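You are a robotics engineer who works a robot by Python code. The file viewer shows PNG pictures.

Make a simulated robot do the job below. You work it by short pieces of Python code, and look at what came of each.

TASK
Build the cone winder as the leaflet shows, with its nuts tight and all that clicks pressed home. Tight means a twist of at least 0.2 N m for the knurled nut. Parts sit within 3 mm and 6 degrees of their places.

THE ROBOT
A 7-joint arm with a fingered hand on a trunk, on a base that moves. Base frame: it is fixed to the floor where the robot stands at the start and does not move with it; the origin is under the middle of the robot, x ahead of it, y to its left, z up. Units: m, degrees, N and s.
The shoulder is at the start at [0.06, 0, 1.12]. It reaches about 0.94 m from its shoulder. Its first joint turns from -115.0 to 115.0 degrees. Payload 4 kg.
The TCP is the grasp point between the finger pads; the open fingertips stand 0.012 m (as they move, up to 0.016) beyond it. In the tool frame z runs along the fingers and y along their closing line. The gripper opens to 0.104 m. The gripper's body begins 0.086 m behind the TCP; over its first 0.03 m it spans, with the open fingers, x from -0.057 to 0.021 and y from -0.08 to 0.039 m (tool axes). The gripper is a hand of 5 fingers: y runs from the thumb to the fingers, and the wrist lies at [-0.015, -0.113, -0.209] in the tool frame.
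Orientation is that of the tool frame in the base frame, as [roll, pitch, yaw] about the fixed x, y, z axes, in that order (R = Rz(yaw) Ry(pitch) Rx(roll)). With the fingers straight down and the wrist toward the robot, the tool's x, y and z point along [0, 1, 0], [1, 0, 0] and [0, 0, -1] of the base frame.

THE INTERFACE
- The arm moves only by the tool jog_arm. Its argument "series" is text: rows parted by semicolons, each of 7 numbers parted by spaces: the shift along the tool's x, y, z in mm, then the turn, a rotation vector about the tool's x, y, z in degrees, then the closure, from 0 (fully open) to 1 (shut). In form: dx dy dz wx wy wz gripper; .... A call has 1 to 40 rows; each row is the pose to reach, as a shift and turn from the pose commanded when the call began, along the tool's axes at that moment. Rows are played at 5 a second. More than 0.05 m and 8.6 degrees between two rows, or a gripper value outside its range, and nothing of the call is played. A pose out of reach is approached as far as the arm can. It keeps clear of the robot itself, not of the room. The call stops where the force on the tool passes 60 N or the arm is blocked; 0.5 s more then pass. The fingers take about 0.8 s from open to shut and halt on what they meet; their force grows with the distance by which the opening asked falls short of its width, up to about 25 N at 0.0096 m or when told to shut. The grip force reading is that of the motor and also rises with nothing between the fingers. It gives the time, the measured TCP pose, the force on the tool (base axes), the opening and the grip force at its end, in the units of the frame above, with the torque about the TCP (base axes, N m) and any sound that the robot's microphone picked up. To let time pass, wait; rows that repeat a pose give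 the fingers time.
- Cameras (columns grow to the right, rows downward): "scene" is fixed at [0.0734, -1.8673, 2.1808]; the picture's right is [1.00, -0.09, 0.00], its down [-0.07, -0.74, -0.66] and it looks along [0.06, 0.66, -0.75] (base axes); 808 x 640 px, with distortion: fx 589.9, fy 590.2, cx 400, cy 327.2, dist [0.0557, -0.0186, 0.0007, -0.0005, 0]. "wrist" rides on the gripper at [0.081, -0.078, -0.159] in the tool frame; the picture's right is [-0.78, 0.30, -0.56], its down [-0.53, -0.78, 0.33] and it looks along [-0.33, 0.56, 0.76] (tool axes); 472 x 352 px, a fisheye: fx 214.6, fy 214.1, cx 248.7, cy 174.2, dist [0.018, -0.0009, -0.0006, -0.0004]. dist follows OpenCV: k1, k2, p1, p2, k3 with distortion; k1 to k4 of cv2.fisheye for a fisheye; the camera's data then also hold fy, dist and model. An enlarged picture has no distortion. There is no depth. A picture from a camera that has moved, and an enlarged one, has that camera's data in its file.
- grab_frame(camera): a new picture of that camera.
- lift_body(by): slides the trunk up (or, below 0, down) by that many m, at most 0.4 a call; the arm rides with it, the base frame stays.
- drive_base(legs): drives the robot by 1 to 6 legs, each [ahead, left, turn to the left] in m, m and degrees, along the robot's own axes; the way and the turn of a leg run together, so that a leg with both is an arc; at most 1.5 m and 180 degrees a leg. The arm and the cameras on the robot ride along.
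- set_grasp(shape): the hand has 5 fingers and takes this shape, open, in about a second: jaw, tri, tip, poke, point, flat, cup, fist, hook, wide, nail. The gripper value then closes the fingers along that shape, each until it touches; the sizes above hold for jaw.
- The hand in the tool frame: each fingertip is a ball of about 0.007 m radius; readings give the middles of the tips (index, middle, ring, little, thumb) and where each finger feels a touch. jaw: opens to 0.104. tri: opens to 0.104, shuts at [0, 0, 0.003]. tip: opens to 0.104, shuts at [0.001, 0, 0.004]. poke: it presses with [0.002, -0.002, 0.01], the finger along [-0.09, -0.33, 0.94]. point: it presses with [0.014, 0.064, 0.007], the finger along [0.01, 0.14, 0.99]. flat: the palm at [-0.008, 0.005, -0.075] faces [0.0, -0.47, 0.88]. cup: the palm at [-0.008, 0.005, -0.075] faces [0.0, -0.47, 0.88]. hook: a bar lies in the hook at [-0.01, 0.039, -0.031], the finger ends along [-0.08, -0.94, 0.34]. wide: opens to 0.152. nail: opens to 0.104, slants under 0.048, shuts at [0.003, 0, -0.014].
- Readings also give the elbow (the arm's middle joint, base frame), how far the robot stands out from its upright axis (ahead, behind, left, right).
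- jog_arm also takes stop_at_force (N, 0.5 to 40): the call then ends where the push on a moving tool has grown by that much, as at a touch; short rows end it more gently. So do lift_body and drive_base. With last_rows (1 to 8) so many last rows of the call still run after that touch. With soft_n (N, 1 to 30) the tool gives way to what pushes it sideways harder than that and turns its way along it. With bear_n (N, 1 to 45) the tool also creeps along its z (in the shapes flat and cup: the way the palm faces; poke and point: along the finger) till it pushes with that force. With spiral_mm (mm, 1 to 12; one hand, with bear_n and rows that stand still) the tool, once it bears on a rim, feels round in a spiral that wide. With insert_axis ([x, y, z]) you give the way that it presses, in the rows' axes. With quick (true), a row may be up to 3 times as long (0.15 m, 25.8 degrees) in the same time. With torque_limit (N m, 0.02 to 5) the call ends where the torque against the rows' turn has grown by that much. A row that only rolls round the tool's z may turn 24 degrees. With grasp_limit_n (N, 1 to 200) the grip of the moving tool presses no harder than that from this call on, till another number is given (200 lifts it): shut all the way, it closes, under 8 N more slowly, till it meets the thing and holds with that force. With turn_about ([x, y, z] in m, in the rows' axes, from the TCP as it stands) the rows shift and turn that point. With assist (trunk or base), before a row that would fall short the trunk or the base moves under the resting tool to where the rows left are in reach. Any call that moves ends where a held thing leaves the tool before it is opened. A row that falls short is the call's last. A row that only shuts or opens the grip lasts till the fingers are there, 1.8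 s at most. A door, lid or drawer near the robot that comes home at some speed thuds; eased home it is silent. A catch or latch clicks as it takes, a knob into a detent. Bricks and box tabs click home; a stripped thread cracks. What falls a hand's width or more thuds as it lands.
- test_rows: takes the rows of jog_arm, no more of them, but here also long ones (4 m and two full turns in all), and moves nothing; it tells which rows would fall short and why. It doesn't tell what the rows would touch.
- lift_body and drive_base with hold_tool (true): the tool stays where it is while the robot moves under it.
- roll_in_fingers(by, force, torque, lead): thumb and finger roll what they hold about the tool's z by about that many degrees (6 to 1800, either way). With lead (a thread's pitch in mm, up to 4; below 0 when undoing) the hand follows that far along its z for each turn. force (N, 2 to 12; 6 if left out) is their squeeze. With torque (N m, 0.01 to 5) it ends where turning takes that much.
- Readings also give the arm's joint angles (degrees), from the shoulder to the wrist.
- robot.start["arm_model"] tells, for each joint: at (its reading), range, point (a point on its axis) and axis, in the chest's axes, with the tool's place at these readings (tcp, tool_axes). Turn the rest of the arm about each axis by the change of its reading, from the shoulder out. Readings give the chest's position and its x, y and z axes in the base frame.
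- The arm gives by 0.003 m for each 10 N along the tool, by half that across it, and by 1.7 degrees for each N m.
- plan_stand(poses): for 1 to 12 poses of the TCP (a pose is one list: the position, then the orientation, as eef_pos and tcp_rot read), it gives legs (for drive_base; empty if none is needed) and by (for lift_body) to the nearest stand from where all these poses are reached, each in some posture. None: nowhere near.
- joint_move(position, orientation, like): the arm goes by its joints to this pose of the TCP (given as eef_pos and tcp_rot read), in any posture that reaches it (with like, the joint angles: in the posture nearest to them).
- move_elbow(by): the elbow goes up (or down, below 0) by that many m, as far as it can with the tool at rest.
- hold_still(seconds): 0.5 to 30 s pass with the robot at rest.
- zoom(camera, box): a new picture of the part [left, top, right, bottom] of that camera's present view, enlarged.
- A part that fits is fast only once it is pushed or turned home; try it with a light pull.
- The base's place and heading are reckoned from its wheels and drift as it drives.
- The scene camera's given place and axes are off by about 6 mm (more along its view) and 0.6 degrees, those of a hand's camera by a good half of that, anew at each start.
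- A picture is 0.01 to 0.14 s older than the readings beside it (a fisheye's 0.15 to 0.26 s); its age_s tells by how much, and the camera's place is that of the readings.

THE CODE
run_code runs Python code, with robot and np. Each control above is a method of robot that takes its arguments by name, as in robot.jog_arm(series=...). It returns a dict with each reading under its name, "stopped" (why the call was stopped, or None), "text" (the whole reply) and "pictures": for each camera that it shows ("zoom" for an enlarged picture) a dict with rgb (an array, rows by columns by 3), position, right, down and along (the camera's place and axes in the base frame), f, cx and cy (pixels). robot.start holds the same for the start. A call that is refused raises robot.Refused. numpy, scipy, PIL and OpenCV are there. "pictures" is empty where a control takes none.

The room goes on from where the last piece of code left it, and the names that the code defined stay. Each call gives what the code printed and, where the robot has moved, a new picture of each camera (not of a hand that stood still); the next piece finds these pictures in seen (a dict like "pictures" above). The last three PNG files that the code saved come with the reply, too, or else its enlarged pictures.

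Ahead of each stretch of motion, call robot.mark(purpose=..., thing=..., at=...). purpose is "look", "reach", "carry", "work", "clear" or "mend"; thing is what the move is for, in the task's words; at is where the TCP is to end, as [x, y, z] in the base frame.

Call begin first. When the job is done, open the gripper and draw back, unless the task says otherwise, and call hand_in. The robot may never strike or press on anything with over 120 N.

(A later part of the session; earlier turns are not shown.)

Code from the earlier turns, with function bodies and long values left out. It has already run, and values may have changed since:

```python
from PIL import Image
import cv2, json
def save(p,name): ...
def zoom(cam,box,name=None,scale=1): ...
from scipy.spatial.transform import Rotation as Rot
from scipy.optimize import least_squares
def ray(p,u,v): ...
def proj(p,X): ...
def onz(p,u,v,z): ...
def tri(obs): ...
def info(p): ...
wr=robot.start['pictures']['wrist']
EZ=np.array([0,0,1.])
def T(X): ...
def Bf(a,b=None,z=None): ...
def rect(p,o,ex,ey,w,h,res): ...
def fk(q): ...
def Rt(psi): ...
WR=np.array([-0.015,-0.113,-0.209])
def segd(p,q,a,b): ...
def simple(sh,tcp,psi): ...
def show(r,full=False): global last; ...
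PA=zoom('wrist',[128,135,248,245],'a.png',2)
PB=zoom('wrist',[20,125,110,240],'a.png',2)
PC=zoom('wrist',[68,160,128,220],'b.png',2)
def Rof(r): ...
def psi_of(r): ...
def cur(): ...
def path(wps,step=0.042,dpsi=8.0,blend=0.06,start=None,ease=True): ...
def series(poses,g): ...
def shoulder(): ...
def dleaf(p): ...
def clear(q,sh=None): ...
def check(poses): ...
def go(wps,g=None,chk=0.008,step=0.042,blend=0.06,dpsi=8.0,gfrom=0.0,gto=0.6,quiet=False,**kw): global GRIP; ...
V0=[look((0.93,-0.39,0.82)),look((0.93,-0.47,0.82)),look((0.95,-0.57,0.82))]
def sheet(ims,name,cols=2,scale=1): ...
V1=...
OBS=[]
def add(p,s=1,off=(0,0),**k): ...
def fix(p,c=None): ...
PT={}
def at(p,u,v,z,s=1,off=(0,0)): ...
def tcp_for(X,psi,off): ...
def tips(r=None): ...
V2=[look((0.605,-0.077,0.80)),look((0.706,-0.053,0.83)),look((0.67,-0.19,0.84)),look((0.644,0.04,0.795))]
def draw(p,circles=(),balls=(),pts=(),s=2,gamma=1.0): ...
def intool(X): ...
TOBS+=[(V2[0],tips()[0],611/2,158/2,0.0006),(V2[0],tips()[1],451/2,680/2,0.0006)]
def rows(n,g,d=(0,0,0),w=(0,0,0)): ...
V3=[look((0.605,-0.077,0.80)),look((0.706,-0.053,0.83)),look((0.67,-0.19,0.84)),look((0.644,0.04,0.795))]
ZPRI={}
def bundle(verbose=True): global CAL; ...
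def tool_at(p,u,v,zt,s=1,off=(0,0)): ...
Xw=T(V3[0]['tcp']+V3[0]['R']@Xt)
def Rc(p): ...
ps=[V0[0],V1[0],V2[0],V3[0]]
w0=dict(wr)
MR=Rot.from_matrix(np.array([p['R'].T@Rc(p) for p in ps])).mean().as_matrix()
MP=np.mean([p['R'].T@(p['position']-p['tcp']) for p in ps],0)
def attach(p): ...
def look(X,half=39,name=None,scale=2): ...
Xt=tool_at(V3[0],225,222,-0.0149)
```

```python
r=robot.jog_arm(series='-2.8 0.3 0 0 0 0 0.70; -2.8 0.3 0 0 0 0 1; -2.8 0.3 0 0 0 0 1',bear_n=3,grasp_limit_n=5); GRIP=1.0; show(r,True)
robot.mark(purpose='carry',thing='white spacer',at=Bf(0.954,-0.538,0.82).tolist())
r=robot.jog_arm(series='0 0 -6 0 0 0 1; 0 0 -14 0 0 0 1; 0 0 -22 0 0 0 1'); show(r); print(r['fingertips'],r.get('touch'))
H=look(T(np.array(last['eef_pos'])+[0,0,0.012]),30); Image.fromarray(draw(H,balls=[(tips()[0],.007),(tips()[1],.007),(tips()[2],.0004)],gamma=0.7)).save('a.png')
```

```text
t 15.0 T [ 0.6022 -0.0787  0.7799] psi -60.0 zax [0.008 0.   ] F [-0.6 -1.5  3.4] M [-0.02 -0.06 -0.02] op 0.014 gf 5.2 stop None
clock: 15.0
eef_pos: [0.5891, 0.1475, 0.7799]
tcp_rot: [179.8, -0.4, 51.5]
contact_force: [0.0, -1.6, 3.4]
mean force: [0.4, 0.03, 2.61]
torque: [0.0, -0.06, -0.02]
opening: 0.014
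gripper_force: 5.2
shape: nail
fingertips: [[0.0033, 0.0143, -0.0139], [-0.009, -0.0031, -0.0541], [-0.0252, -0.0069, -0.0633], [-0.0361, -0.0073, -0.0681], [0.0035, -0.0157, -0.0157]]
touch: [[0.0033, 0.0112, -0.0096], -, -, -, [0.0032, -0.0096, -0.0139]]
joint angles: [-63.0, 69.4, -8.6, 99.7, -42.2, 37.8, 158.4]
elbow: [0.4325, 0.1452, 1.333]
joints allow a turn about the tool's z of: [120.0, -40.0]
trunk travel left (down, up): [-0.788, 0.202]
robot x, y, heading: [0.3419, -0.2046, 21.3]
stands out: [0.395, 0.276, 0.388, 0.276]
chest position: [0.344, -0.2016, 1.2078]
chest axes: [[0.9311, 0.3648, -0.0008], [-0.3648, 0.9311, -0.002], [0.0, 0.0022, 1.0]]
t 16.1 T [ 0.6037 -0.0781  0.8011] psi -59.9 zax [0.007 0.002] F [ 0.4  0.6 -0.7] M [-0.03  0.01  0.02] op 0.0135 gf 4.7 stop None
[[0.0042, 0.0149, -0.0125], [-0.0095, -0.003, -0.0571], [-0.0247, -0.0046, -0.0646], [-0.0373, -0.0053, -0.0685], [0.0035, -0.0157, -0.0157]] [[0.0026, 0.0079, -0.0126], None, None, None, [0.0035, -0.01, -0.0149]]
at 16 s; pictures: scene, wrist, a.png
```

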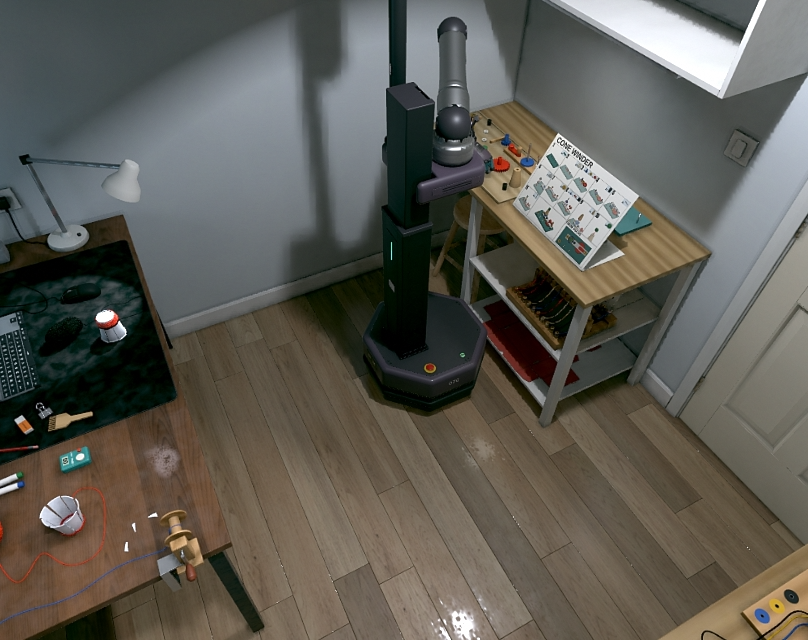

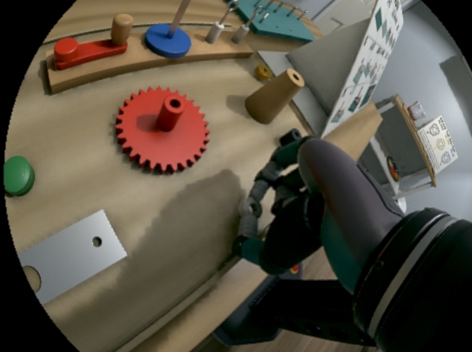

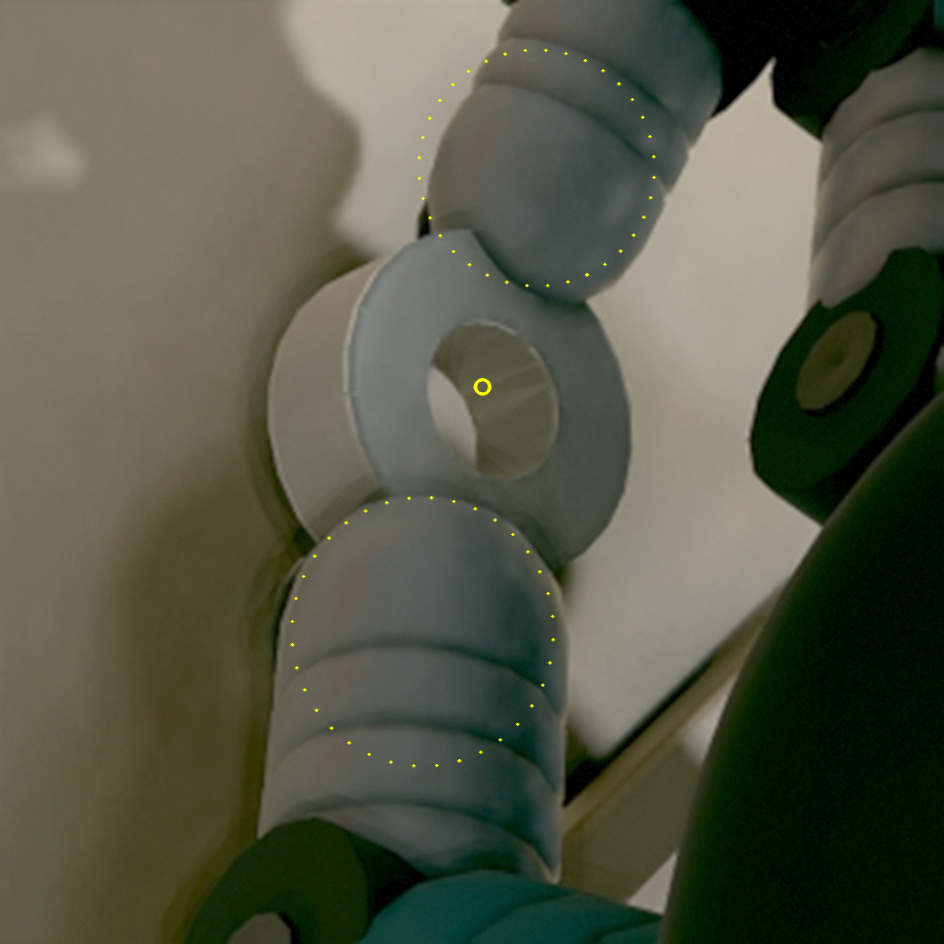

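```python
def toolcam(p):
    q=fix(p); R=p['R']; o=dict(q); o['position']=R.T@(q['position']-p['tcp'])
    for k in ('right','down','along'): o[k]=R.T@q[k]
    return o
def projN(q,X):
    d=np.asarray(X)-q['position']; z=d@q['along']; return np.stack([q['cx']+q['f']*(d@q['right'])/z,q['cy']+q['f']*(d@q['down'])/z],-1)
def circ(c,tilt,r_,h,n=180):
    Rm=Rot.from_rotvec([tilt[0],tilt[1],0]).as_matrix(); t=np.linspace(0,2*np.pi,n,endpoint=False)
    return c+(np.c_[r_*np.cos(t),r_*np.sin(t),np.full(n,h)])@Rm.T
def fitc(p,sets,c0,s=2,zs=0.001,ts=0.15,name='a.png',extra=(),gamma=.7,free=()):
    # sets: (radius, offset along tool z, image points); all in the tool frame
    q=toolcam(p)
    def rr(x,i): return sets[i][0]+(x[5+free.index(i)] if i in free else 0)
    def res(x):
        o=[]
        for i,(r_,h,P) in enumerate(sets):
            C=projN(q,circ(x[:3],x[3:5],rr(x,i),h,360)); P=(np.array(P,float)+.5)/s-.5
            j=np.linalg.norm(C[None]-P[:,None],axis=2).argmin(1); t=C[(j+1)%360]-C[j-1]; t/=np.linalg.norm(t,axis=1)[:,None]; d=P-C[j]
            o+=list((d[:,0]*t[:,1]-d[:,1]*t[:,0])/1.0)
        return np.r_[o,(x[2]-c0[2])/zs,x[3:5]/ts]
    so=least_squares(res,np.r_[c0,0,0,np.zeros(len(free))],x_scale=[.001]*3+[.02]*2+[.001]*len(free),loss='soft_l1'); x=so.x
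    ax=Rot.from_rotvec([x[3],x[4],0]).apply([0,0,1])
    print('centre mm',np.round(x[:3]*1000,2),'axis',np.round(ax,3),'rms px %.2f'%np.sqrt(np.mean(so.fun[:-3]**2)),'radii',[round(rr(x,i)*1000,2) for i in range(len(sets))])
    if name:
        im=cv2.resize((255*(p['rgb']/255.)**gamma).astype(np.uint8),None,fx=2,fy=2,interpolation=cv2.INTER_CUBIC)
        for r_,h in [(rr(x,i),z[1]) for i,z in enumerate(sets)]+list(extra):
            for u in projN(q,circ(x[:3],x[3:5],r_,h,48)): cv2.circle(im,tuple(np.round(((u+.5)*2-.5)*8).astype(int).tolist()),8,(0,255,0),-1,cv2.LINE_AA,3)
        Image.fromarray(im).save(name)
    return x[:3],ax
c,ax=fitc(H,[(0.010,0,[(349,360),(356,310),(385,262),(430,234),(586,305),(615,350),(631,430),(623,490),(595,548),(375,478),(355,425)]),
(0.0044,0,[(480,320),(435,350),(428,390),(440,435),(475,470),(510,479),(545,460),(558,415),(545,365),(515,332)]),
(0.010,0.008,[(268,400),(277,345),(300,303),(335,278),(275,460),(295,510)])],np.array([0.003,0,-0.015]),free=(1,),extra=[(0.0044,0.008)])
```

```text
centre mm [  3.21  -1.03 -14.7 ] axis [ 0.022 -0.057  0.998] rms px 0.61 radii [10.0, np.float64(4.59), 10.0]
at 16 s; pictures: a.png
```

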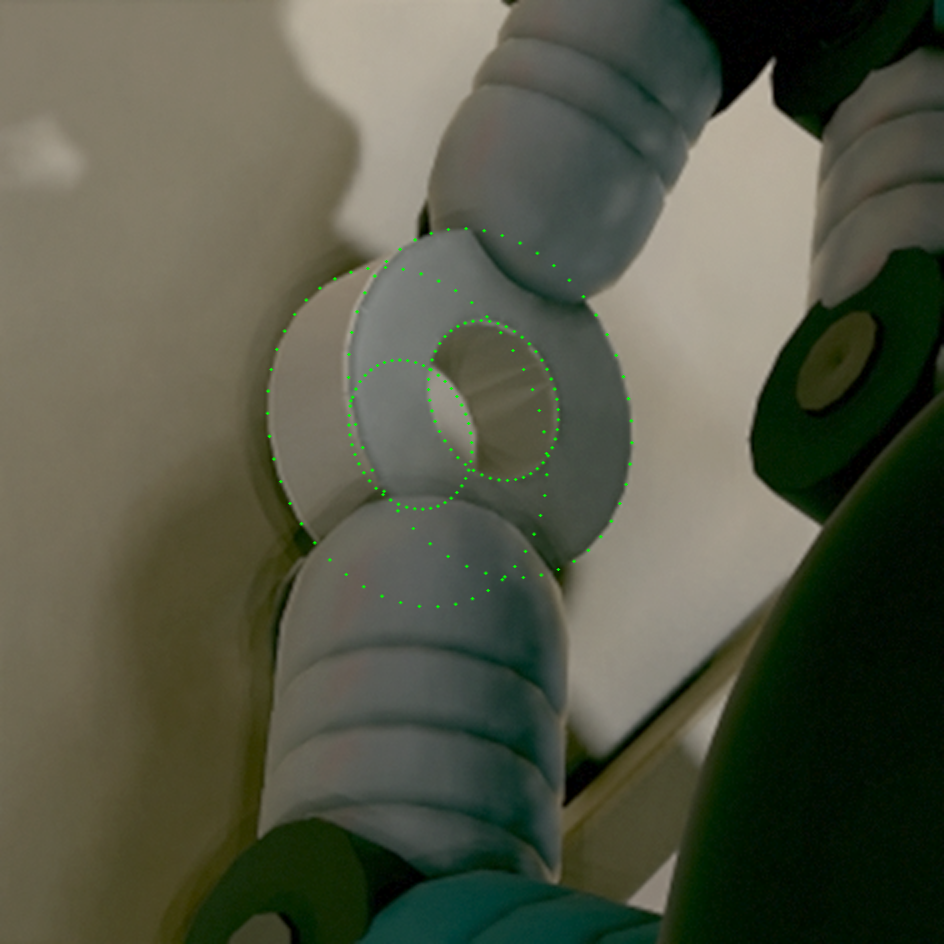

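```python
class Est: pass
K=Est(); K.p=(np.array(last['eef_pos'])+H['tcp'])/2; K.R=H['R'].copy(); K.P=np.eye(3)*0.7e-3**2; K.Pr=0.05**2
def kupd(p=None,R=None,sp=1.0e-3,sr=0.15):
    if p is not None:
        G=K.P@np.linalg.inv(K.P+np.eye(3)*sp**2); K.p=K.p+G@(p-K.p); K.P=(np.eye(3)-G)@K.P
    if R is not None:
        g=K.Pr/(K.Pr+sr**2); K.R=Rot.from_rotvec(g*Rot.from_matrix(R@K.R.T).as_rotvec()).as_matrix()@K.R; K.Pr*=1-g
def cur():
    y=T(K.R[:,1]); return np.r_[T(K.p),np.degrees(np.arctan2(y[1],y[0]))]
def jog(ser,**kw):
    global GRIP
    r=robot.jog_arm(series=ser,**kw); row=np.array(ser.split(';')[-1].split(),float); GRIP=row[6]
    d=K.R@row[:3]/1000; L=np.linalg.norm(d); K.p=K.p+d; K.R=K.R@Rot.from_rotvec(row[3:6],degrees=True).as_matrix()
    K.P=K.P+np.eye(3)*(0.0002+0.002*L)**2; K.Pr+=(0.05+0.2*L)**2
    if 'bear_n' in kw or (r['stopped'] and 'as much as was asked' in r['stopped']):
        K.P=K.P+np.outer(EZ,EZ)*0.02**2+np.eye(3)*0.0005**2; K.Pr+=0.3**2
    elif r['stopped']: K.P=K.P+np.eye(3)*0.05**2; K.Pr+=25
    if 'spiral_mm' in kw or 'soft_n' in kw or 'turn_about' in kw: K.P=K.P+np.eye(3)*0.004**2; K.Pr+=1
    if 'torque_limit' in kw or (r['stopped'] and np.linalg.norm(row[3:6])>2): K.Pr+=100
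    inn=T(np.array(r['eef_pos'])-K.p)
    if np.linalg.norm(inn[:2])>0.005: K.P=K.P+np.eye(3)*0.01**2
    kupd(np.array(r['eef_pos']),Rof(r)); show(r); print('   est',cur(),'innov mm',np.round(inn*1000,1))
    return r
def series(poses,g,tilt=None):
    g=np.broadcast_to(g,len(poses)); out=[]
    for i,(q,gg) in enumerate(zip(poses,g)):
        Rq=Rt(q[3])
        if tilt is not None: Rq=Rq@Rot.from_rotvec(tilt[i],degrees=True).as_matrix()
        d=K.R.T@(Bf(q[:3])-K.p)*1000; w=Rot.from_matrix(K.R.T@Rq).as_rotvec(degrees=True)
        out.append(' '.join('%.2f'%x for x in np.r_[d,w])+' %.4f'%gg)
    return '; '.join(out)
def curtilt(): return Rot.from_matrix(Rt(cur()[3]).T@K.R).as_rotvec(degrees=True)
def go(wps,g=None,chk=0.008,step=0.042,blend=0.06,dpsi=7.8,gfrom=0.0,gto=0.6,quiet=False,tilt=(0,0,0),dry=False,**kw):
    P=path(wps,step=step,blend=blend,dpsi=dpsi); g=GRIP if g is None else g
    C=np.array([clear(q) for q in P])
    if dry or not quiet: check(P)
    if chk is not None and C.min()<chk and not dry: check(P); raise Exception('clearance')
    f=np.arange(1,len(P)+1)/len(P); t=np.clip((f-gfrom)/(gto-gfrom),0,1); gs=GRIP+(g-GRIP)*t
    t0=curtilt(); tl=t0+(np.array(tilt,float)-t0)*np.clip(f/0.8,0,1)[:,None]
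    ser=series(P,gs,tl)
    if len(P)>4 or dry:
        tx=robot.test_rows(series=ser)['text']
        if dry or not tx.startswith('every row is in reach'):
            print(tx)
            if dry: return
            raise Exception('reach')
    r=jog(ser,**kw)
    if not quiet: print('   q',r['joint angles'],'elbow',T(r['elbow']),'ideal',simple(shoulder(),cur()[:3],cur()[3])[2],'armclear %.3f'%armclear())
    return r
def armclear():
    w=T(K.p+K.R@WR); e=T(last['elbow']); return min(dleaf(w+(e-w)*t) for t in np.linspace(0,1,30))-0.04
def look(X,half=39,name=None,scale=2):
    key=(tuple(last['eef_pos']),tuple(last['tcp_rot']),last['clock'])
    new=look.t!=key
    if new: look.w=robot.grab_frame(camera='wrist')['pictures']['wrist']; look.t=key
    u,v=proj(look.w,Bf(X)); u=float(np.clip(u,half,472-half)); v=float(np.clip(v,half,352-half))
    z=zoom('wrist',[int(u-half),int(v-half),int(u+half),int(v+half)],name,scale)
    z['tcp']=np.array(last['eef_pos']); z['R']=Rof(last); attach(z)
    if new: kupd(z['tcp'],z['R'],sr=0.05)
    z['est']=K.p.copy()
    return z
OFF=c+ax*0.008; print(OFF)
q=tcp_for((0.954,-0.430,0.834+0.022),-62,OFF); print(q)
robot.mark(purpose='carry',thing='white spacer',at=Bf(q[:3]).tolist())
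r=go([(0.63,-0.075,0.93,-60),(0.90,-0.13,0.95,-62),(0.95,-0.38,0.90,-62),q])
```

```text
[ 0.0034 -0.0015 -0.0067]
[  0.9517  -0.4329   0.8493 -62.    ]
rows 19 min leaf/back/left/cup/reach [0.054 0.065 0.325 0.088 0.099] [18 18  2 14 18]
t 20.3 T [ 0.9513 -0.4324  0.8449] psi -62.2 zax [-0.003  0.002] F [-0.5 -0.  -0.3] M [-0.01  0.03  0.03] op 0.0135 gf 5.2 stop None
   est [  0.9514  -0.4326   0.8464 -62.1073] innov mm [-0.4  0.5 -4.4]
   q [-4.3, 73.9, -12.4, 62.8, -40.4, 33.4, 97.0] elbow [ 0.6412 -0.289   1.3052] ideal [ 0.6425 -0.3292  1.3072] armclear 0.052
at 20 s; pictures: scene, wrist
```

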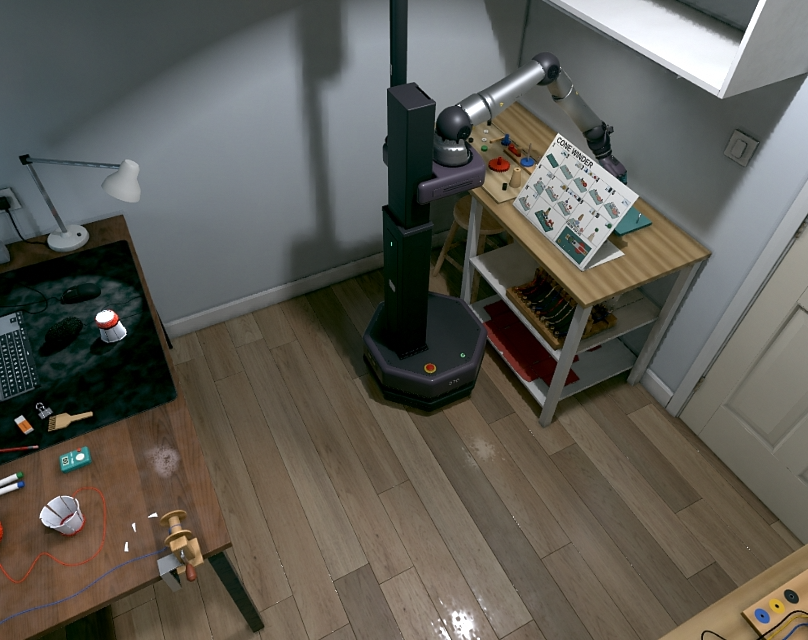

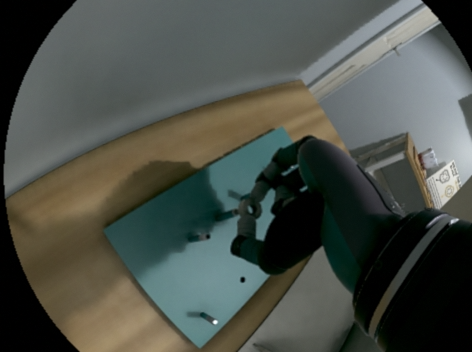

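```python
V4=[look((0.954,-0.43,0.83)),look((0.954,-0.39,0.815)),look((1.009,-0.3225,0.795)),look((0.87,-0.335,0.80)),look((0.881,-0.41,0.795)),look((1.009,-0.62,0.795))]
def gam(p,g=0.65): return (255*(p['rgb']/255.)**g).astype(np.uint8)
sheet([gam(V4[0])],'a.png',1,2); sheet([gam(p) for p in V4[1:5]],'b.png'); sheet([gam(V4[5])],'c.png',1)
print(cur(),T(V4[0]['tcp']))
```

```text
Traceback (most recent call last):
  File "code30", line 2, in <module>
    V4=[look((0.954,-0.43,0.83)),look((0.954,-0.39,0.815)),look((1.009,-0.3225,0.795)),look((0.87,-0.335,0.80)),look((0.881,-0.41,0.795)),look((1.009,-0.62,0.795))]
        ~~~~^^^^^^^^^^^^^^^^^^^^
  File "code29", line 55, in look
    new=look.t!=key
        ^^^^^^
AttributeError: 'function' object has no attribute 't'
at 20 s; pictures: none, as the robot has not moved
```

```python
look.t=None
V4=[look((0.954,-0.43,0.83)),look((0.954,-0.39,0.815)),look((1.009,-0.3225,0.795)),look((0.87,-0.335,0.80)),look((0.881,-0.41,0.795)),look((1.009,-0.62,0.795))]
def gam(p,g=0.65): return (255*(p['rgb']/255.)**g).astype(np.uint8)
sheet([gam(V4[0])],'a.png',1,2); sheet([gam(p) for p in V4[1:5]],'b.png'); sheet([gam(V4[5])],'c.png',1)
print(cur(),T(V4[0]['tcp']))
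```

```text
[  0.9516  -0.4325   0.8457 -62.2681] [ 0.9519 -0.4324  0.8447]
at 20 s; pictures: a.png, b.png, c.png
```

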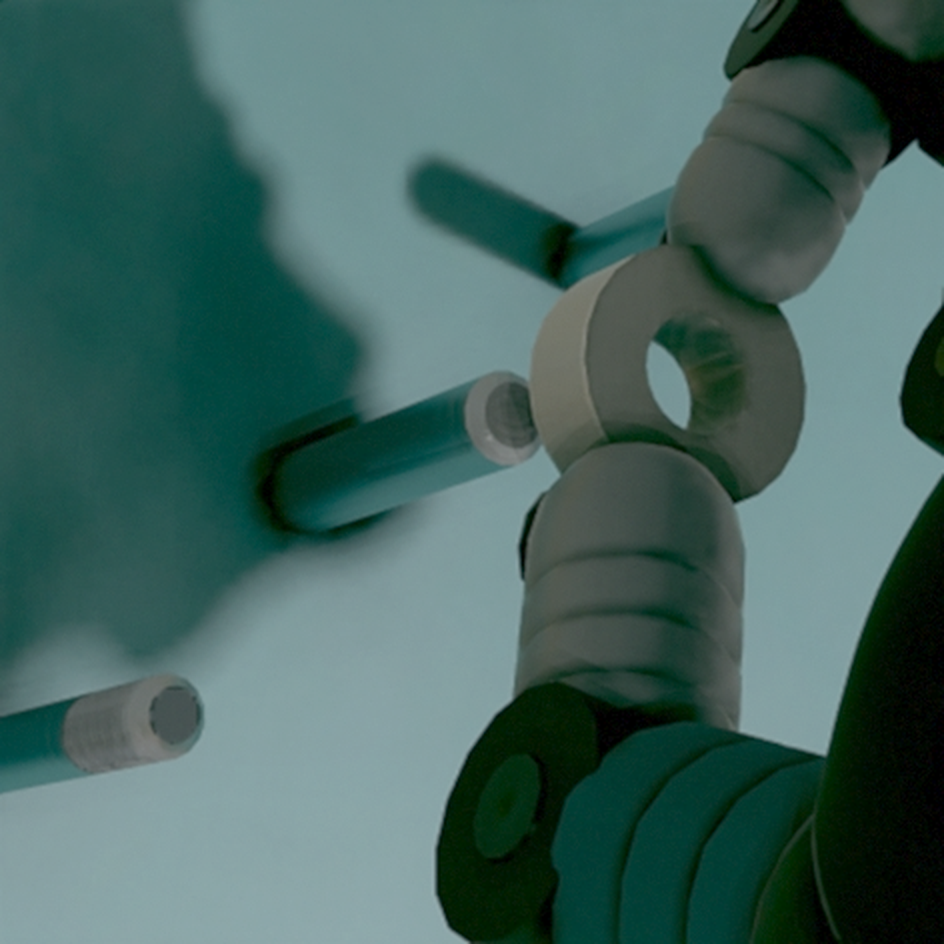

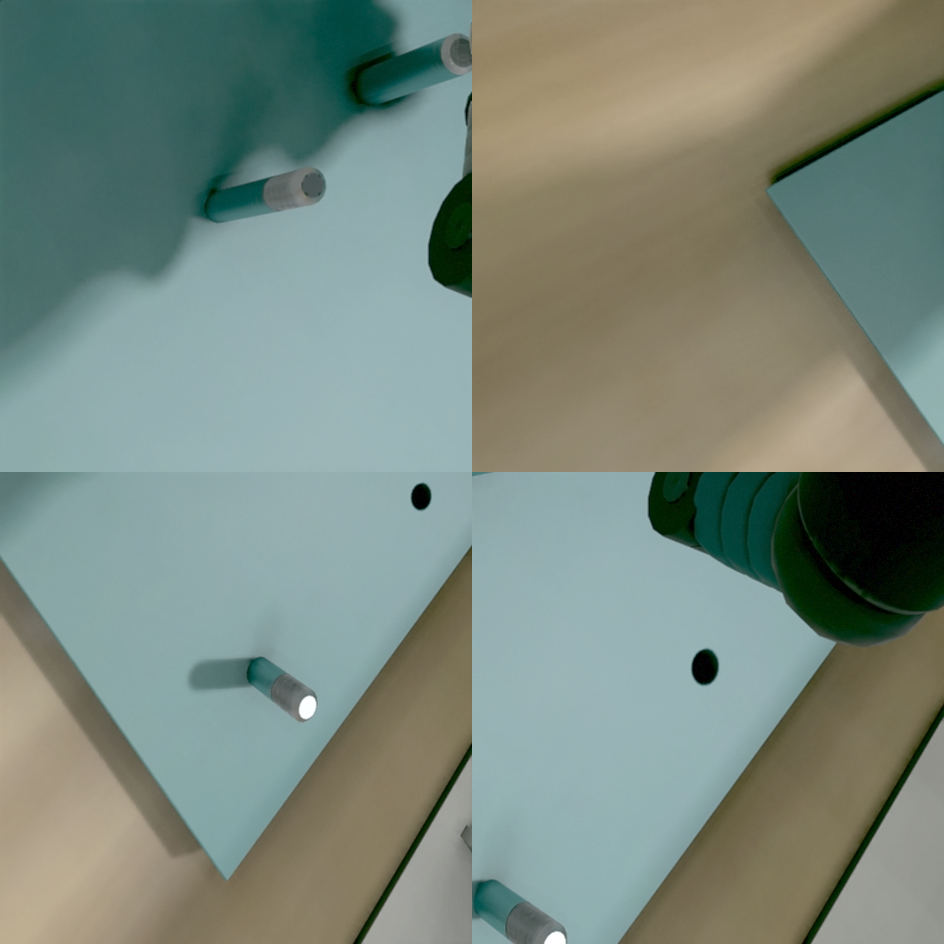

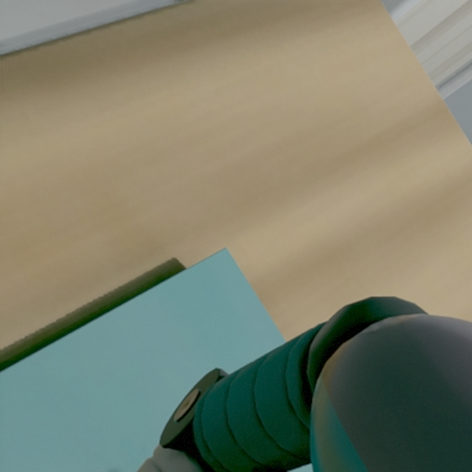

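```python
add(V4[0],2,blue_t=(513,415),sL_t=(174,714)); add(V4[2],off=(472,0),cBL=(768,190)); add(V4[3],off=(0,472),cFL=(228,880),ten_t=(307,707)); add(V4[4],off=(472,472),h1=(705,667)); add(V4[5],cBR=(226,248))
add(V0[0],sL_t=(301,188),ten_t=(138,262)); add(V1[4],1.5,sL_t=(262,172),ten_t=(266,372),sR_t=(565,265)); add(V0[2],sR_t=(324,246))
bundle(['blue_t','yel_t','red_t','sL_t','sR_t','ten_t','h1','h2','cBL','cFL','cFR','cBR'])
def truepose(p):
    E=bundle.E[tuple(p['tcp'])]; return p['tcp']+E[:3],Rot.from_rotvec(E[3:]).as_matrix()@p['R']
def rel(p,X):
    t,R=truepose(p); return R.T@(Bf(X)-t)
print(rel(V4[0],PT['blue_t'])*1000, tool_at(V4[0],513,415,rel(V4[0],PT['blue_t'])[2],2)*1000)
c,ax=fitc(V4[0],[(0.010,0,[(586,345),(598,296),(630,258),(665,244),(782,310),(801,360),(803,415),(785,465),(752,496),(605,437),(590,395)]),
(0.0045,0,[(690,314),(657,330),(647,365),(656,400),(680,428),(712,433),(738,415),(746,380),(735,340)]),
(0.010,0.008,[(530,385),(537,335),(560,297),(585,277),(538,430),(555,466)])],np.array([0.003,0,-0.015]))
```

```text
cal mm [ 0.4221 -1.4405 -0.1962] deg [ 0.0509  0.1199 -0.1488] sd [0.79 0.77 1.06] [0.13 0.16 0.12] rms mm 0.24 tool [1.11, 0.45, 0.39, 0.67] cost 22.7
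  view [ 0.7721 -0.4632  1.1802] E mm [0.1 0.  0.6] deg [-0.01 -0.12  0.02]
  view [ 0.5991 -0.0817  0.8701] E mm [ 2.1 -0.3 -0.2] deg [ 0.09 -0.05  0.07]
  view [ 0.6063 -0.0772  0.7956] E mm [-1.4  0.4  0.4] deg [0.01 0.02 0.06]
  view [ 0.6064 -0.077   0.781 ] E mm [-0.3 -0.2 -0.9] deg [ 0.03 -0.04 -0.04]
  view [ 0.9519 -0.4324  0.8447] E mm [-0.5  0.  -0.1] deg [ 0.04  0.09 -0.02]
  blue_t [ 0.9556 -0.4302  0.8326] [0.7 1.  1.4] [0.3 0.4 0.3 0. ]
  cBL [ 1.0103 -0.3225  0.794 ] [0.8 1.  1.6] [0.4 0.3 0. ]
  cBR [ 1.0101 -0.6232  0.7925] [1.3 1.5 1.9] [0.4 0.1]
  cFL [ 0.8604 -0.3222  0.7934] [0.7 1.  1.3] [0.5 0.4 0. ]
  cFR [ 0.8611 -0.6219  0.7926] [1.2 1.4 2. ] [0.4 0.5]
  h1 [ 0.8835 -0.41    0.7936] [0.7 1.  1.4] [0.2 0.1 0.7 0.1]
  h2 [ 0.8835 -0.4721  0.794 ] [0.9 1.1 1.6] [0.3 0.1 0.3]
  red_t [ 0.9559 -0.5388  0.8318] [1.1 1.2 1.7] [0.4 0.3 0.1]
  sL_t [ 0.9556 -0.3902  0.8375] [0.7 1.  1.4] [0.  0.4 0.4]
  sR_t [ 0.9556 -0.6006  0.8367] [1.3 1.3 1.9] [0.2 0.1]
  ten_t [ 0.8874 -0.3499  0.8233] [0.7 1.  1.3] [0.  0.3 0.4]
  yel_t [ 0.9559 -0.4721  0.8318] [1.  1.1 1.6] [0.3 0.4 0.2]
[ 4.7348  0.0827 11.9658] [ 4.7011  0.0925 11.9658]
centre mm [  3.01  -0.97 -13.29] axis [-0.006  0.012  1.   ] rms px 0.38 radii [10.0, 4.5, 10.0]
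at 20 s; pictures: a.png
```

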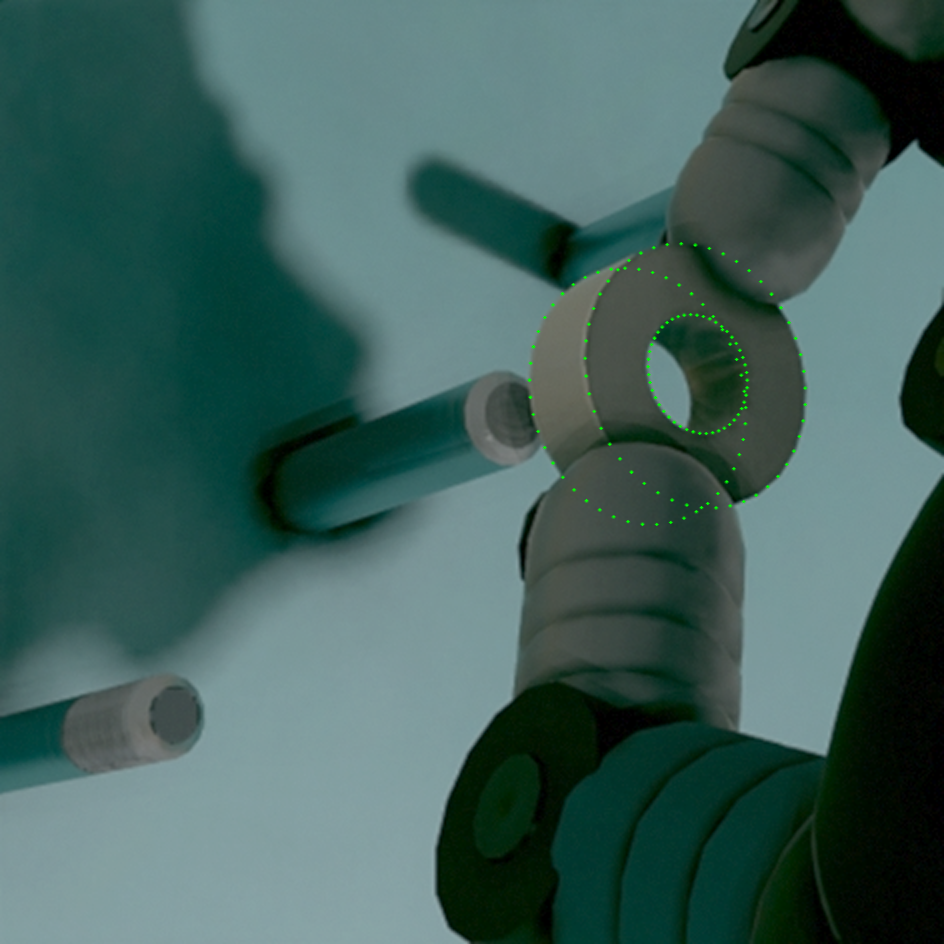

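```python
def down(dx,dy,z0,z1,f=3.0,dz=5.0,g=None,**kw):
    # shift sideways (tool mm) while going z0 mm straight down, then on to z1; along the true vertical
    g=GRIP if g is None else g; v=K.R.T@(-EZ); n=max(1,int(np.ceil((z1-z0)/dz))); zs=np.linspace(z0,z1,n+1)
    ser='; '.join('%.2f %.2f %.2f 0 0 0 %.4f'%(dx+v[0]*z,dy+v[1]*z,v[2]*z,g) for z in zs)
    if f: kw['stop_at_force']=f
    return jog(ser,**kw)
def offs(p,target,held):
    t,R=truepose(p); d=Bf(target)-(t+R@held); h=d.copy(); h[2]=0; x=R.T@h*1000; print('shift tool mm',np.round(x[:2],2),'gap %.1f'%(-d[2]*1000)); return x[0],x[1],-d[2]*1000
dx,dy,gap=offs(V4[0],PT['blue_t'],c+ax*0.008)
r=down(dx,dy,gap-9,gap+17); print(r['fingertips'],r.get('touch'))
H=look((0.9556,-0.43,0.825)); sheet([gam(H)],'a.png',1,1.5)
```

```text
shift tool mm [1.74 0.89] gap 17.3
t 22.4 T [ 0.9523 -0.432   0.8139] psi -62.2 zax [-0.003  0.002] F [ 0.5  0.5 -0.6] M [-0.01  0.04  0.  ] op 0.0139 gf 5.4 stop None
   est [  0.9532  -0.4323   0.8122 -62.2552] innov mm [-1.2  0.5  2.4]
[[0.0032, 0.0129, -0.0136], [-0.0095, -0.003, -0.0571], [-0.0247, -0.0046, -0.0646], [-0.0373, -0.0053, -0.0685], [0.0029, -0.0163, -0.0132]] [[0.0018, 0.0072, -0.0123], None, None, None, [0.0035, -0.011, -0.0136]]
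at 22 s; pictures: scene, wrist, a.png
```

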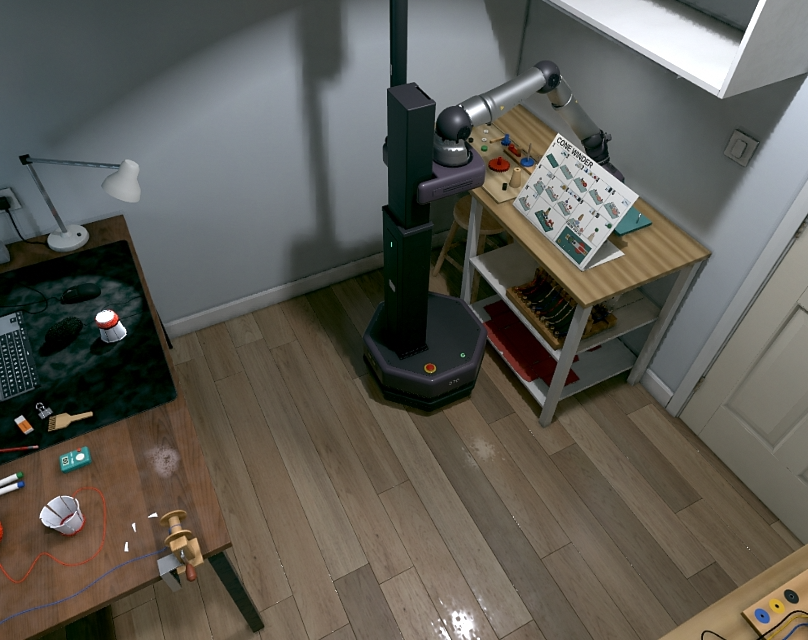

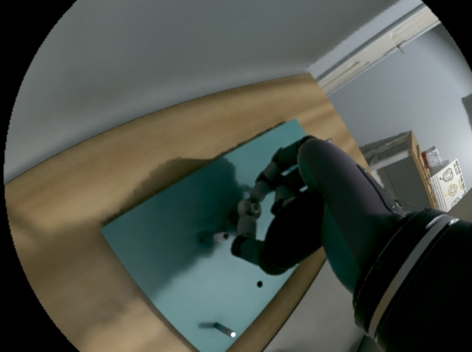

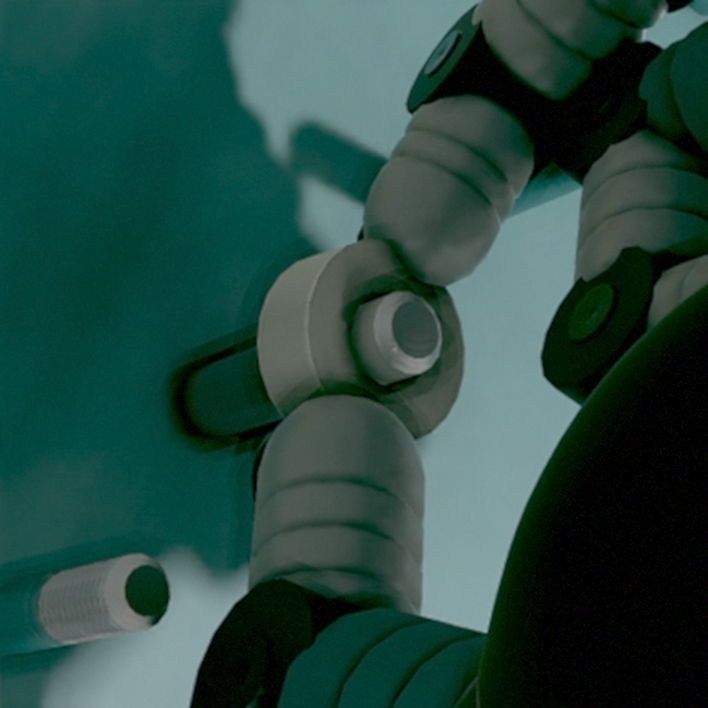

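```python
add(H,1.5,blue_t=(415,329),sL_t=(146,592))
q=cur(); robot.mark(purpose='clear',thing='white spacer',at=Bf(q[0],q[1],0.88).tolist())
r=jog('0 0 0 0 0 0 0.72; 0 0 0 0 0 0 0.72')
NAIL=np.array([0.003,-0.0005,-0.0146])
q2=tcp_for((0.753,0.137,0.828),0,NAIL)
robot.mark(purpose='reach',thing='white spacer',at=Bf(q2[0],q2[1],0.78).tolist())
r=go([(q[0],q[1],0.90,-62),(0.92,-0.15,0.95,-45),(0.76,0.125,0.92,-3),q2],g=0.70,gfrom=0.3)
V5=[look((0.753,0.137,0.795)),look((0.797,0.19,0.795)),look((0.825,0.075,0.82)),look((0.713,0.075,0.80))]
sheet([gam(p,.8) for p in V5],'a.png')
```

```text
t 23.9 T [ 0.9524 -0.4316  0.8139] psi -62.2 zax [-0.003  0.002] F [-0.9  0.8  0.7] M [-0.01 -0.01 -0.01] op 0.0299 gf 0.1 stop None
   est [  0.9529  -0.4322   0.8127 -62.2613] innov mm [-0.6  0.8  1.5]
rows 20 min leaf/back/left/cup/reach [0.045 0.064 0.142 0.083 0.096] [ 0  0 19  4  0]
t 28.4 T [0.7523 0.1323 0.8144] psi -0.0 zax [ 0.002 -0.   ] F [ 1.2  0.2 -0.9] M [ 0.03 -0.01  0.  ] op 0.0308 gf 0.0 stop None
   est [ 0.7527  0.1328  0.8141 -0.0004] innov mm [-1.2 -1.7  1. ]
   q [-56.7, 73.7, -6.7, 70.3, -61.3, 27.0, 109.7] elbow [ 0.4926 -0.0336  1.306 ] ideal [ 0.5121 -0.0466  1.3045] armclear 0.361
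at 28 s; pictures: scene, wrist, a.png
```

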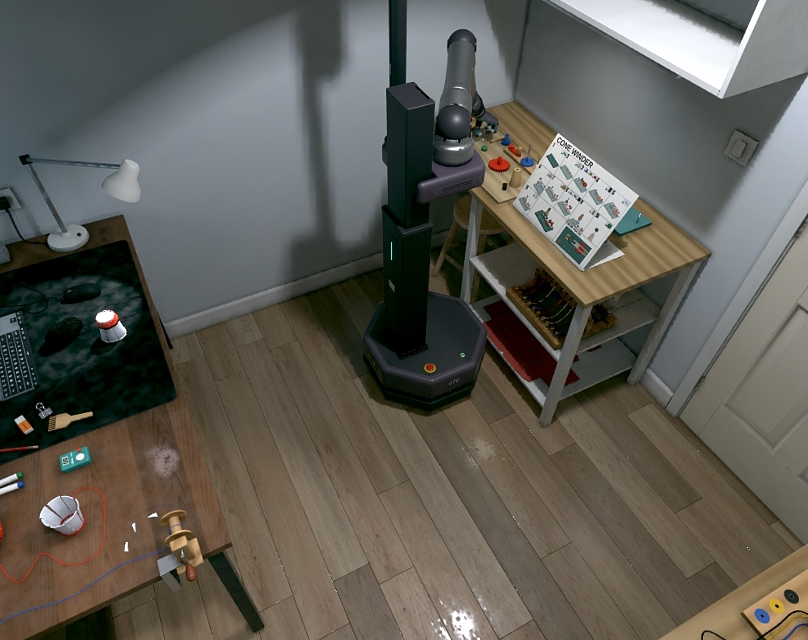

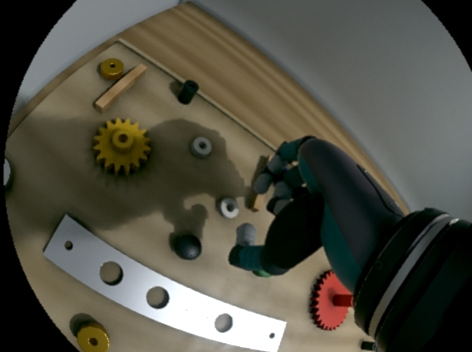

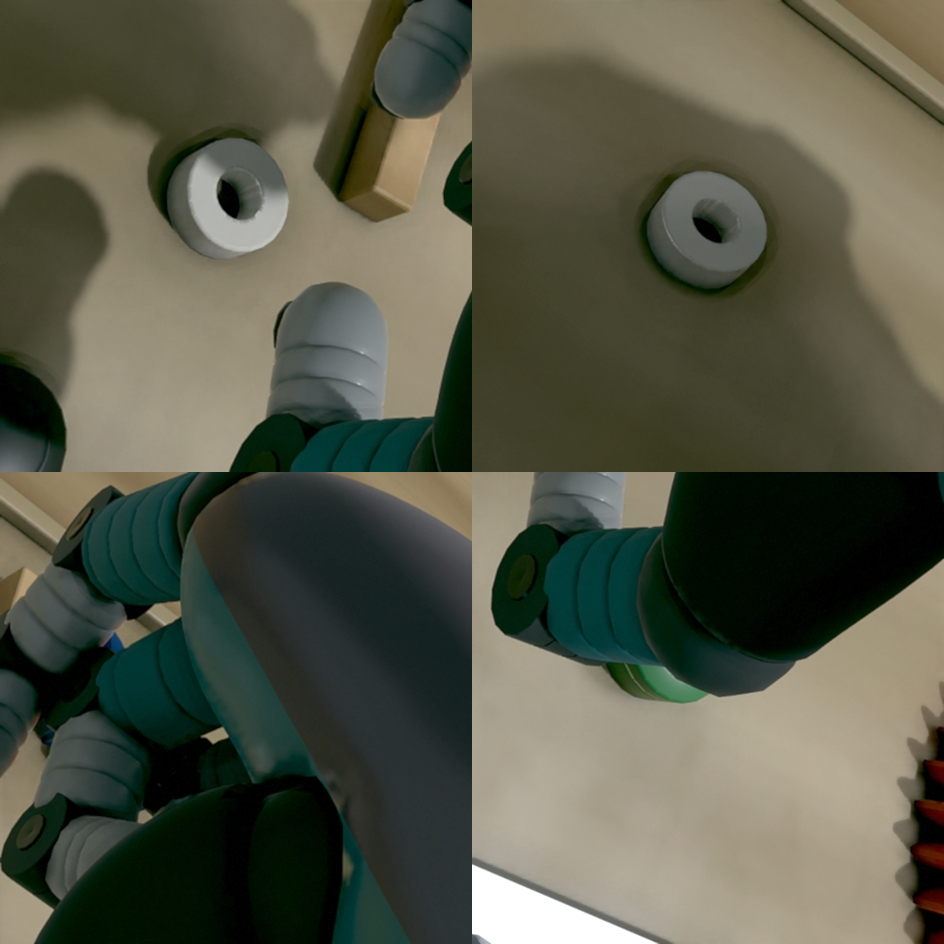

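```python
V5+=[look((0.755,0.268,0.80)),look((0.83,0.28,0.805),48),look((0.65,0.225,0.795),45),look((0.60,0.213,0.80)),look((0.647,0.13,0.795),48),look((0.645,0.04,0.795)),look((0.697,0.158,0.80)),look((0.66,0.34,0.80))]
sheet([gam(p,.8) for p in V5[4:8]],'a.png'); sheet([gam(p,.8) for p in V5[8:]],'b.png')
X=at(V5[0],240,193,0.795); print(X,at(V5[1],716,221,0.795,off=(472,0)))
c5,_=fitc(V5[0],[(0.010,0,[(240,139),(270,155),(288,195),(278,232),(245,252),(210,238),(189,200),(196,162),(215,144)]),(0.010,0.008,[(167,200),(175,228),(200,252),(225,259)])],tool_at(V5[0],240,193,0.019),s=1,zs=0.003,ts=0.003,name=None); print(T(V5[0]['tcp']+V5[0]['R']@c5),cur(),T(V5[0]['tcp']))
```

```text
[0.7562 0.1413 0.795 ] [0.7992 0.1949 0.795 ]
centre mm [ 7.19  6.47 24.15] axis [0. 0. 1.] rms px 0.72 radii [10.0, 10.0]
[0.7581 0.1394 0.7904] [ 0.7522  0.1326  0.8143 -0.0525] [0.7516 0.1322 0.8146]
at 28 s; pictures: a.png, b.png
```

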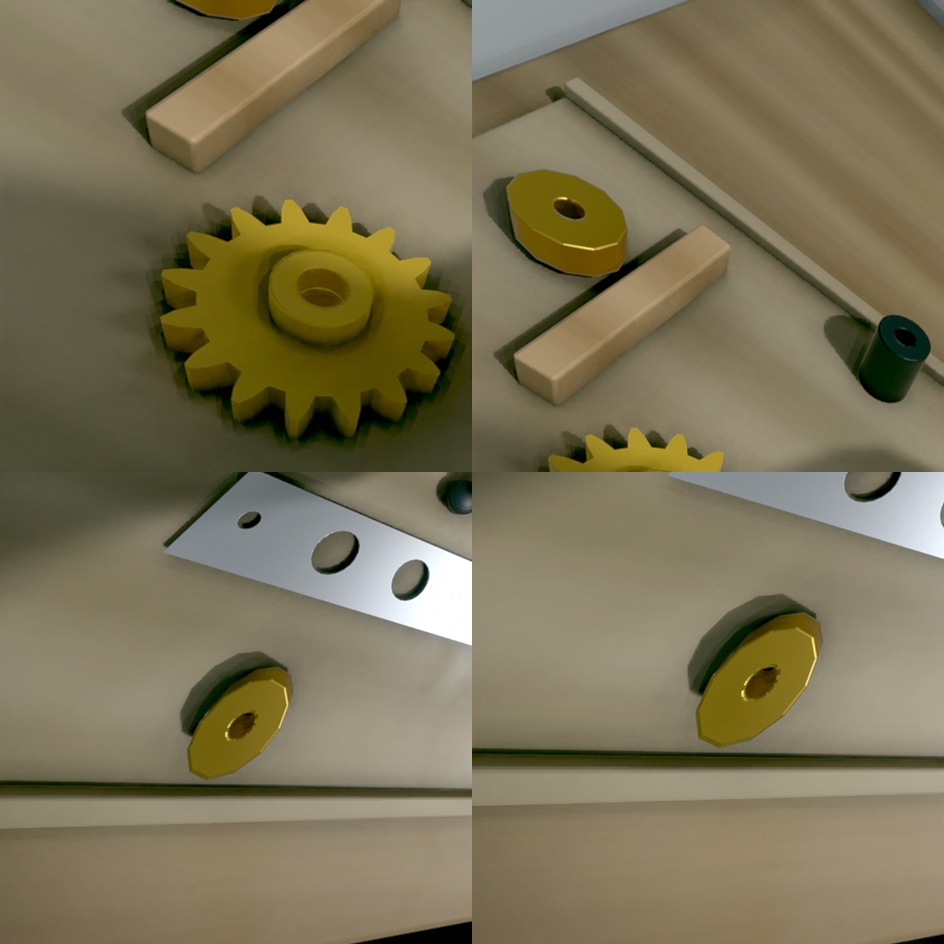

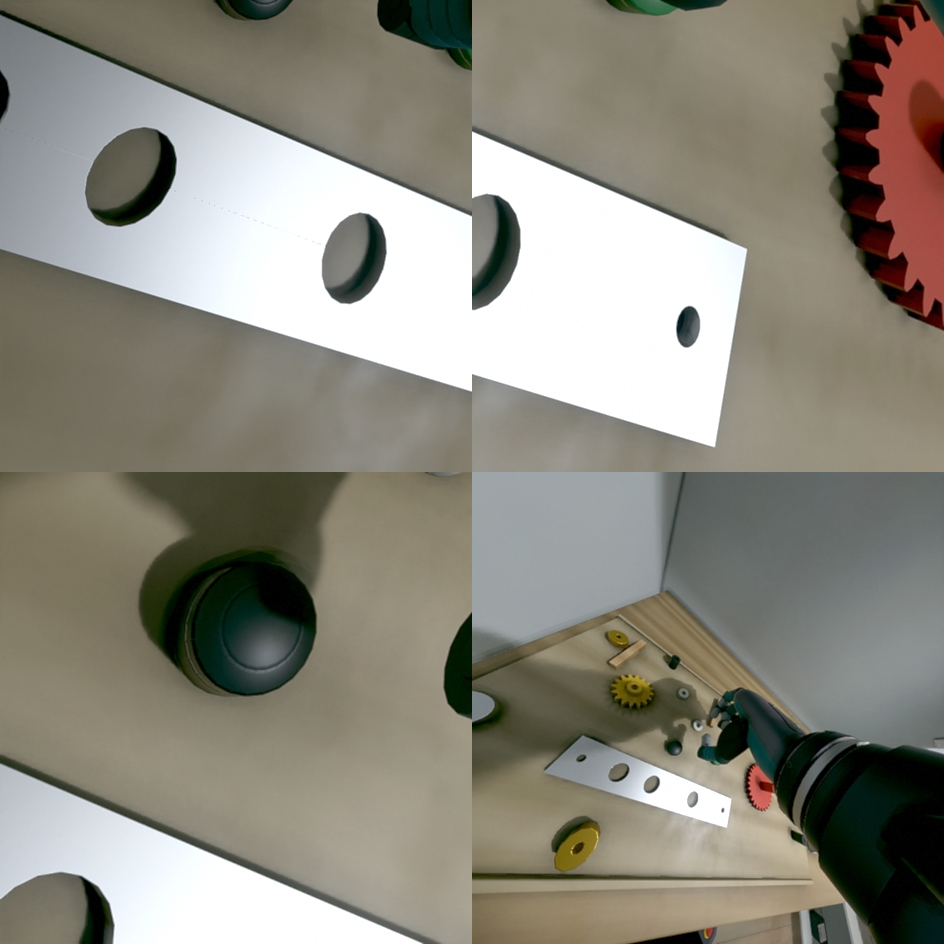

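```python
add(V5[0],sp2=(240,193)); add(V5[1],off=(472,0),sp3=(716,221)); add(V5[4],yellow=(321,286)); add(V5[5],off=(472,0),nut3=(569,208),sleeve2=(904,337))
add(V5[6],off=(0,472),bh1=(249,520),bh2=(335,552),bc3=(164,549)); add(V5[7],off=(472,472),nut2=(761,683)); add(V5[8],bh3=(131,176),bh4=(354,258)); add(V5[9],off=(472,0),bh5=(688,327),bc1=(747,249),bc2=(715,447)); add(V5[10],off=(0,472),black=(262,632))
bundle(['bh5','bc1','bc2','sp1','blue_t','sL_t'])
def atE(p,u,v,z,s=1,off=(0,0)):
    t,R=truepose(p); o,d=ray(toolcam(p),(u-off[0]+.5)/s-.5,(v-off[1]+.5)/s-.5); o=t+R@o; d=R@d; return T(o+d*(z-o[2])/d[2])
def single(n,z,k=-1):
    p,_,u,v=[o for o in OBS if o[1]==n][k]; return atE(p,u,v,z)
for n,z in (('sp2',.795),('sp3',.795),('yellow',.803),('nut3',.799),('sleeve2',.811),('bh1',.792),('bh2',.792),('bh3',.792),('bh4',.792),('bh5',.792),('nut2',.799),('black',.803)): print(n,single(n,z))
```

```text
cal mm [ 0.6597 -1.6304 -0.3509] deg [ 0.0341  0.0706 -0.1579] sd [0.65 0.7  0.9 ] [0.12 0.15 0.1 ] rms mm 0.23 tool [1.07, 0.44, 0.41, 0.65] cost 22.9
  view [ 0.7721 -0.4632  1.1802] E mm [0.1 0.3 0.4] deg [ 0.04 -0.1   0.02]
  view [ 0.5991 -0.0817  0.8701] E mm [ 2.  -0.2 -0.3] deg [ 0.13 -0.06  0.06]
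  view [ 0.6063 -0.0772  0.7956] E mm [-1.5  0.7  0.3] deg [-0.02  0.03  0.07]
  view [ 0.6064 -0.077   0.781 ] E mm [-0.4 -0.1 -1.1] deg [-0.06 -0.04 -0.  ]
  view [ 0.9519 -0.4324  0.8447] E mm [-0.7  0.4 -0.2] deg [ 0.04  0.08 -0.  ]
  view [ 0.9525 -0.4327  0.8128] E mm [ 0.5 -0.7  0.1] deg [ 0.02  0.01 -0.05]
  view [0.7516 0.1322 0.8146] E mm [-0.  -0.3  0.6] deg [-0.06  0.05  0.01]
  bc1 [0.6666 0.0264 0.7919] [0.7 0.8 1.6] [0.3 0.  0.2 0.1]
  bc2 [0.6288 0.0276 0.792 ] [0.6 0.8 1.7] [0.2 0.  0.1 0.2]
  bh5 [0.6482 0.0421 0.7921] [0.6 0.7 1.6] [0.1 0.  0.  0.1]
  blue_t [ 0.9555 -0.4297  0.8328] [0.6 1.  1.2] [0.3 0.4 0.3 0.1 0. ]
  sL_t [ 0.9554 -0.3896  0.8377] [0.6 0.9 1.3] [0.1 0.4 0.4 0.1]
  sp1 [ 0.6051 -0.0776  0.7949] [0.5 0.7 0.6] [0.  0.1 0.1]
sp2 [0.7564 0.1407 0.795 ]
sp3 [0.7995 0.1945 0.795 ]
yellow [0.7529 0.2607 0.803 ]
nut3 [0.8156 0.3279 0.799 ]
sleeve2 [0.8445 0.242  0.811 ]
bh1 [0.6545 0.2514 0.792 ]
bh2 [0.6531 0.2118 0.792 ]
bh3 [0.6519 0.1697 0.792 ]
bh4 [0.6498 0.1039 0.792 ]
bh5 [0.6481 0.042  0.792 ]
nut2 [0.596  0.2046 0.799 ]
black [0.7016 0.1628 0.803 ]
at 28 s; pictures: none, as the robot has not moved
```

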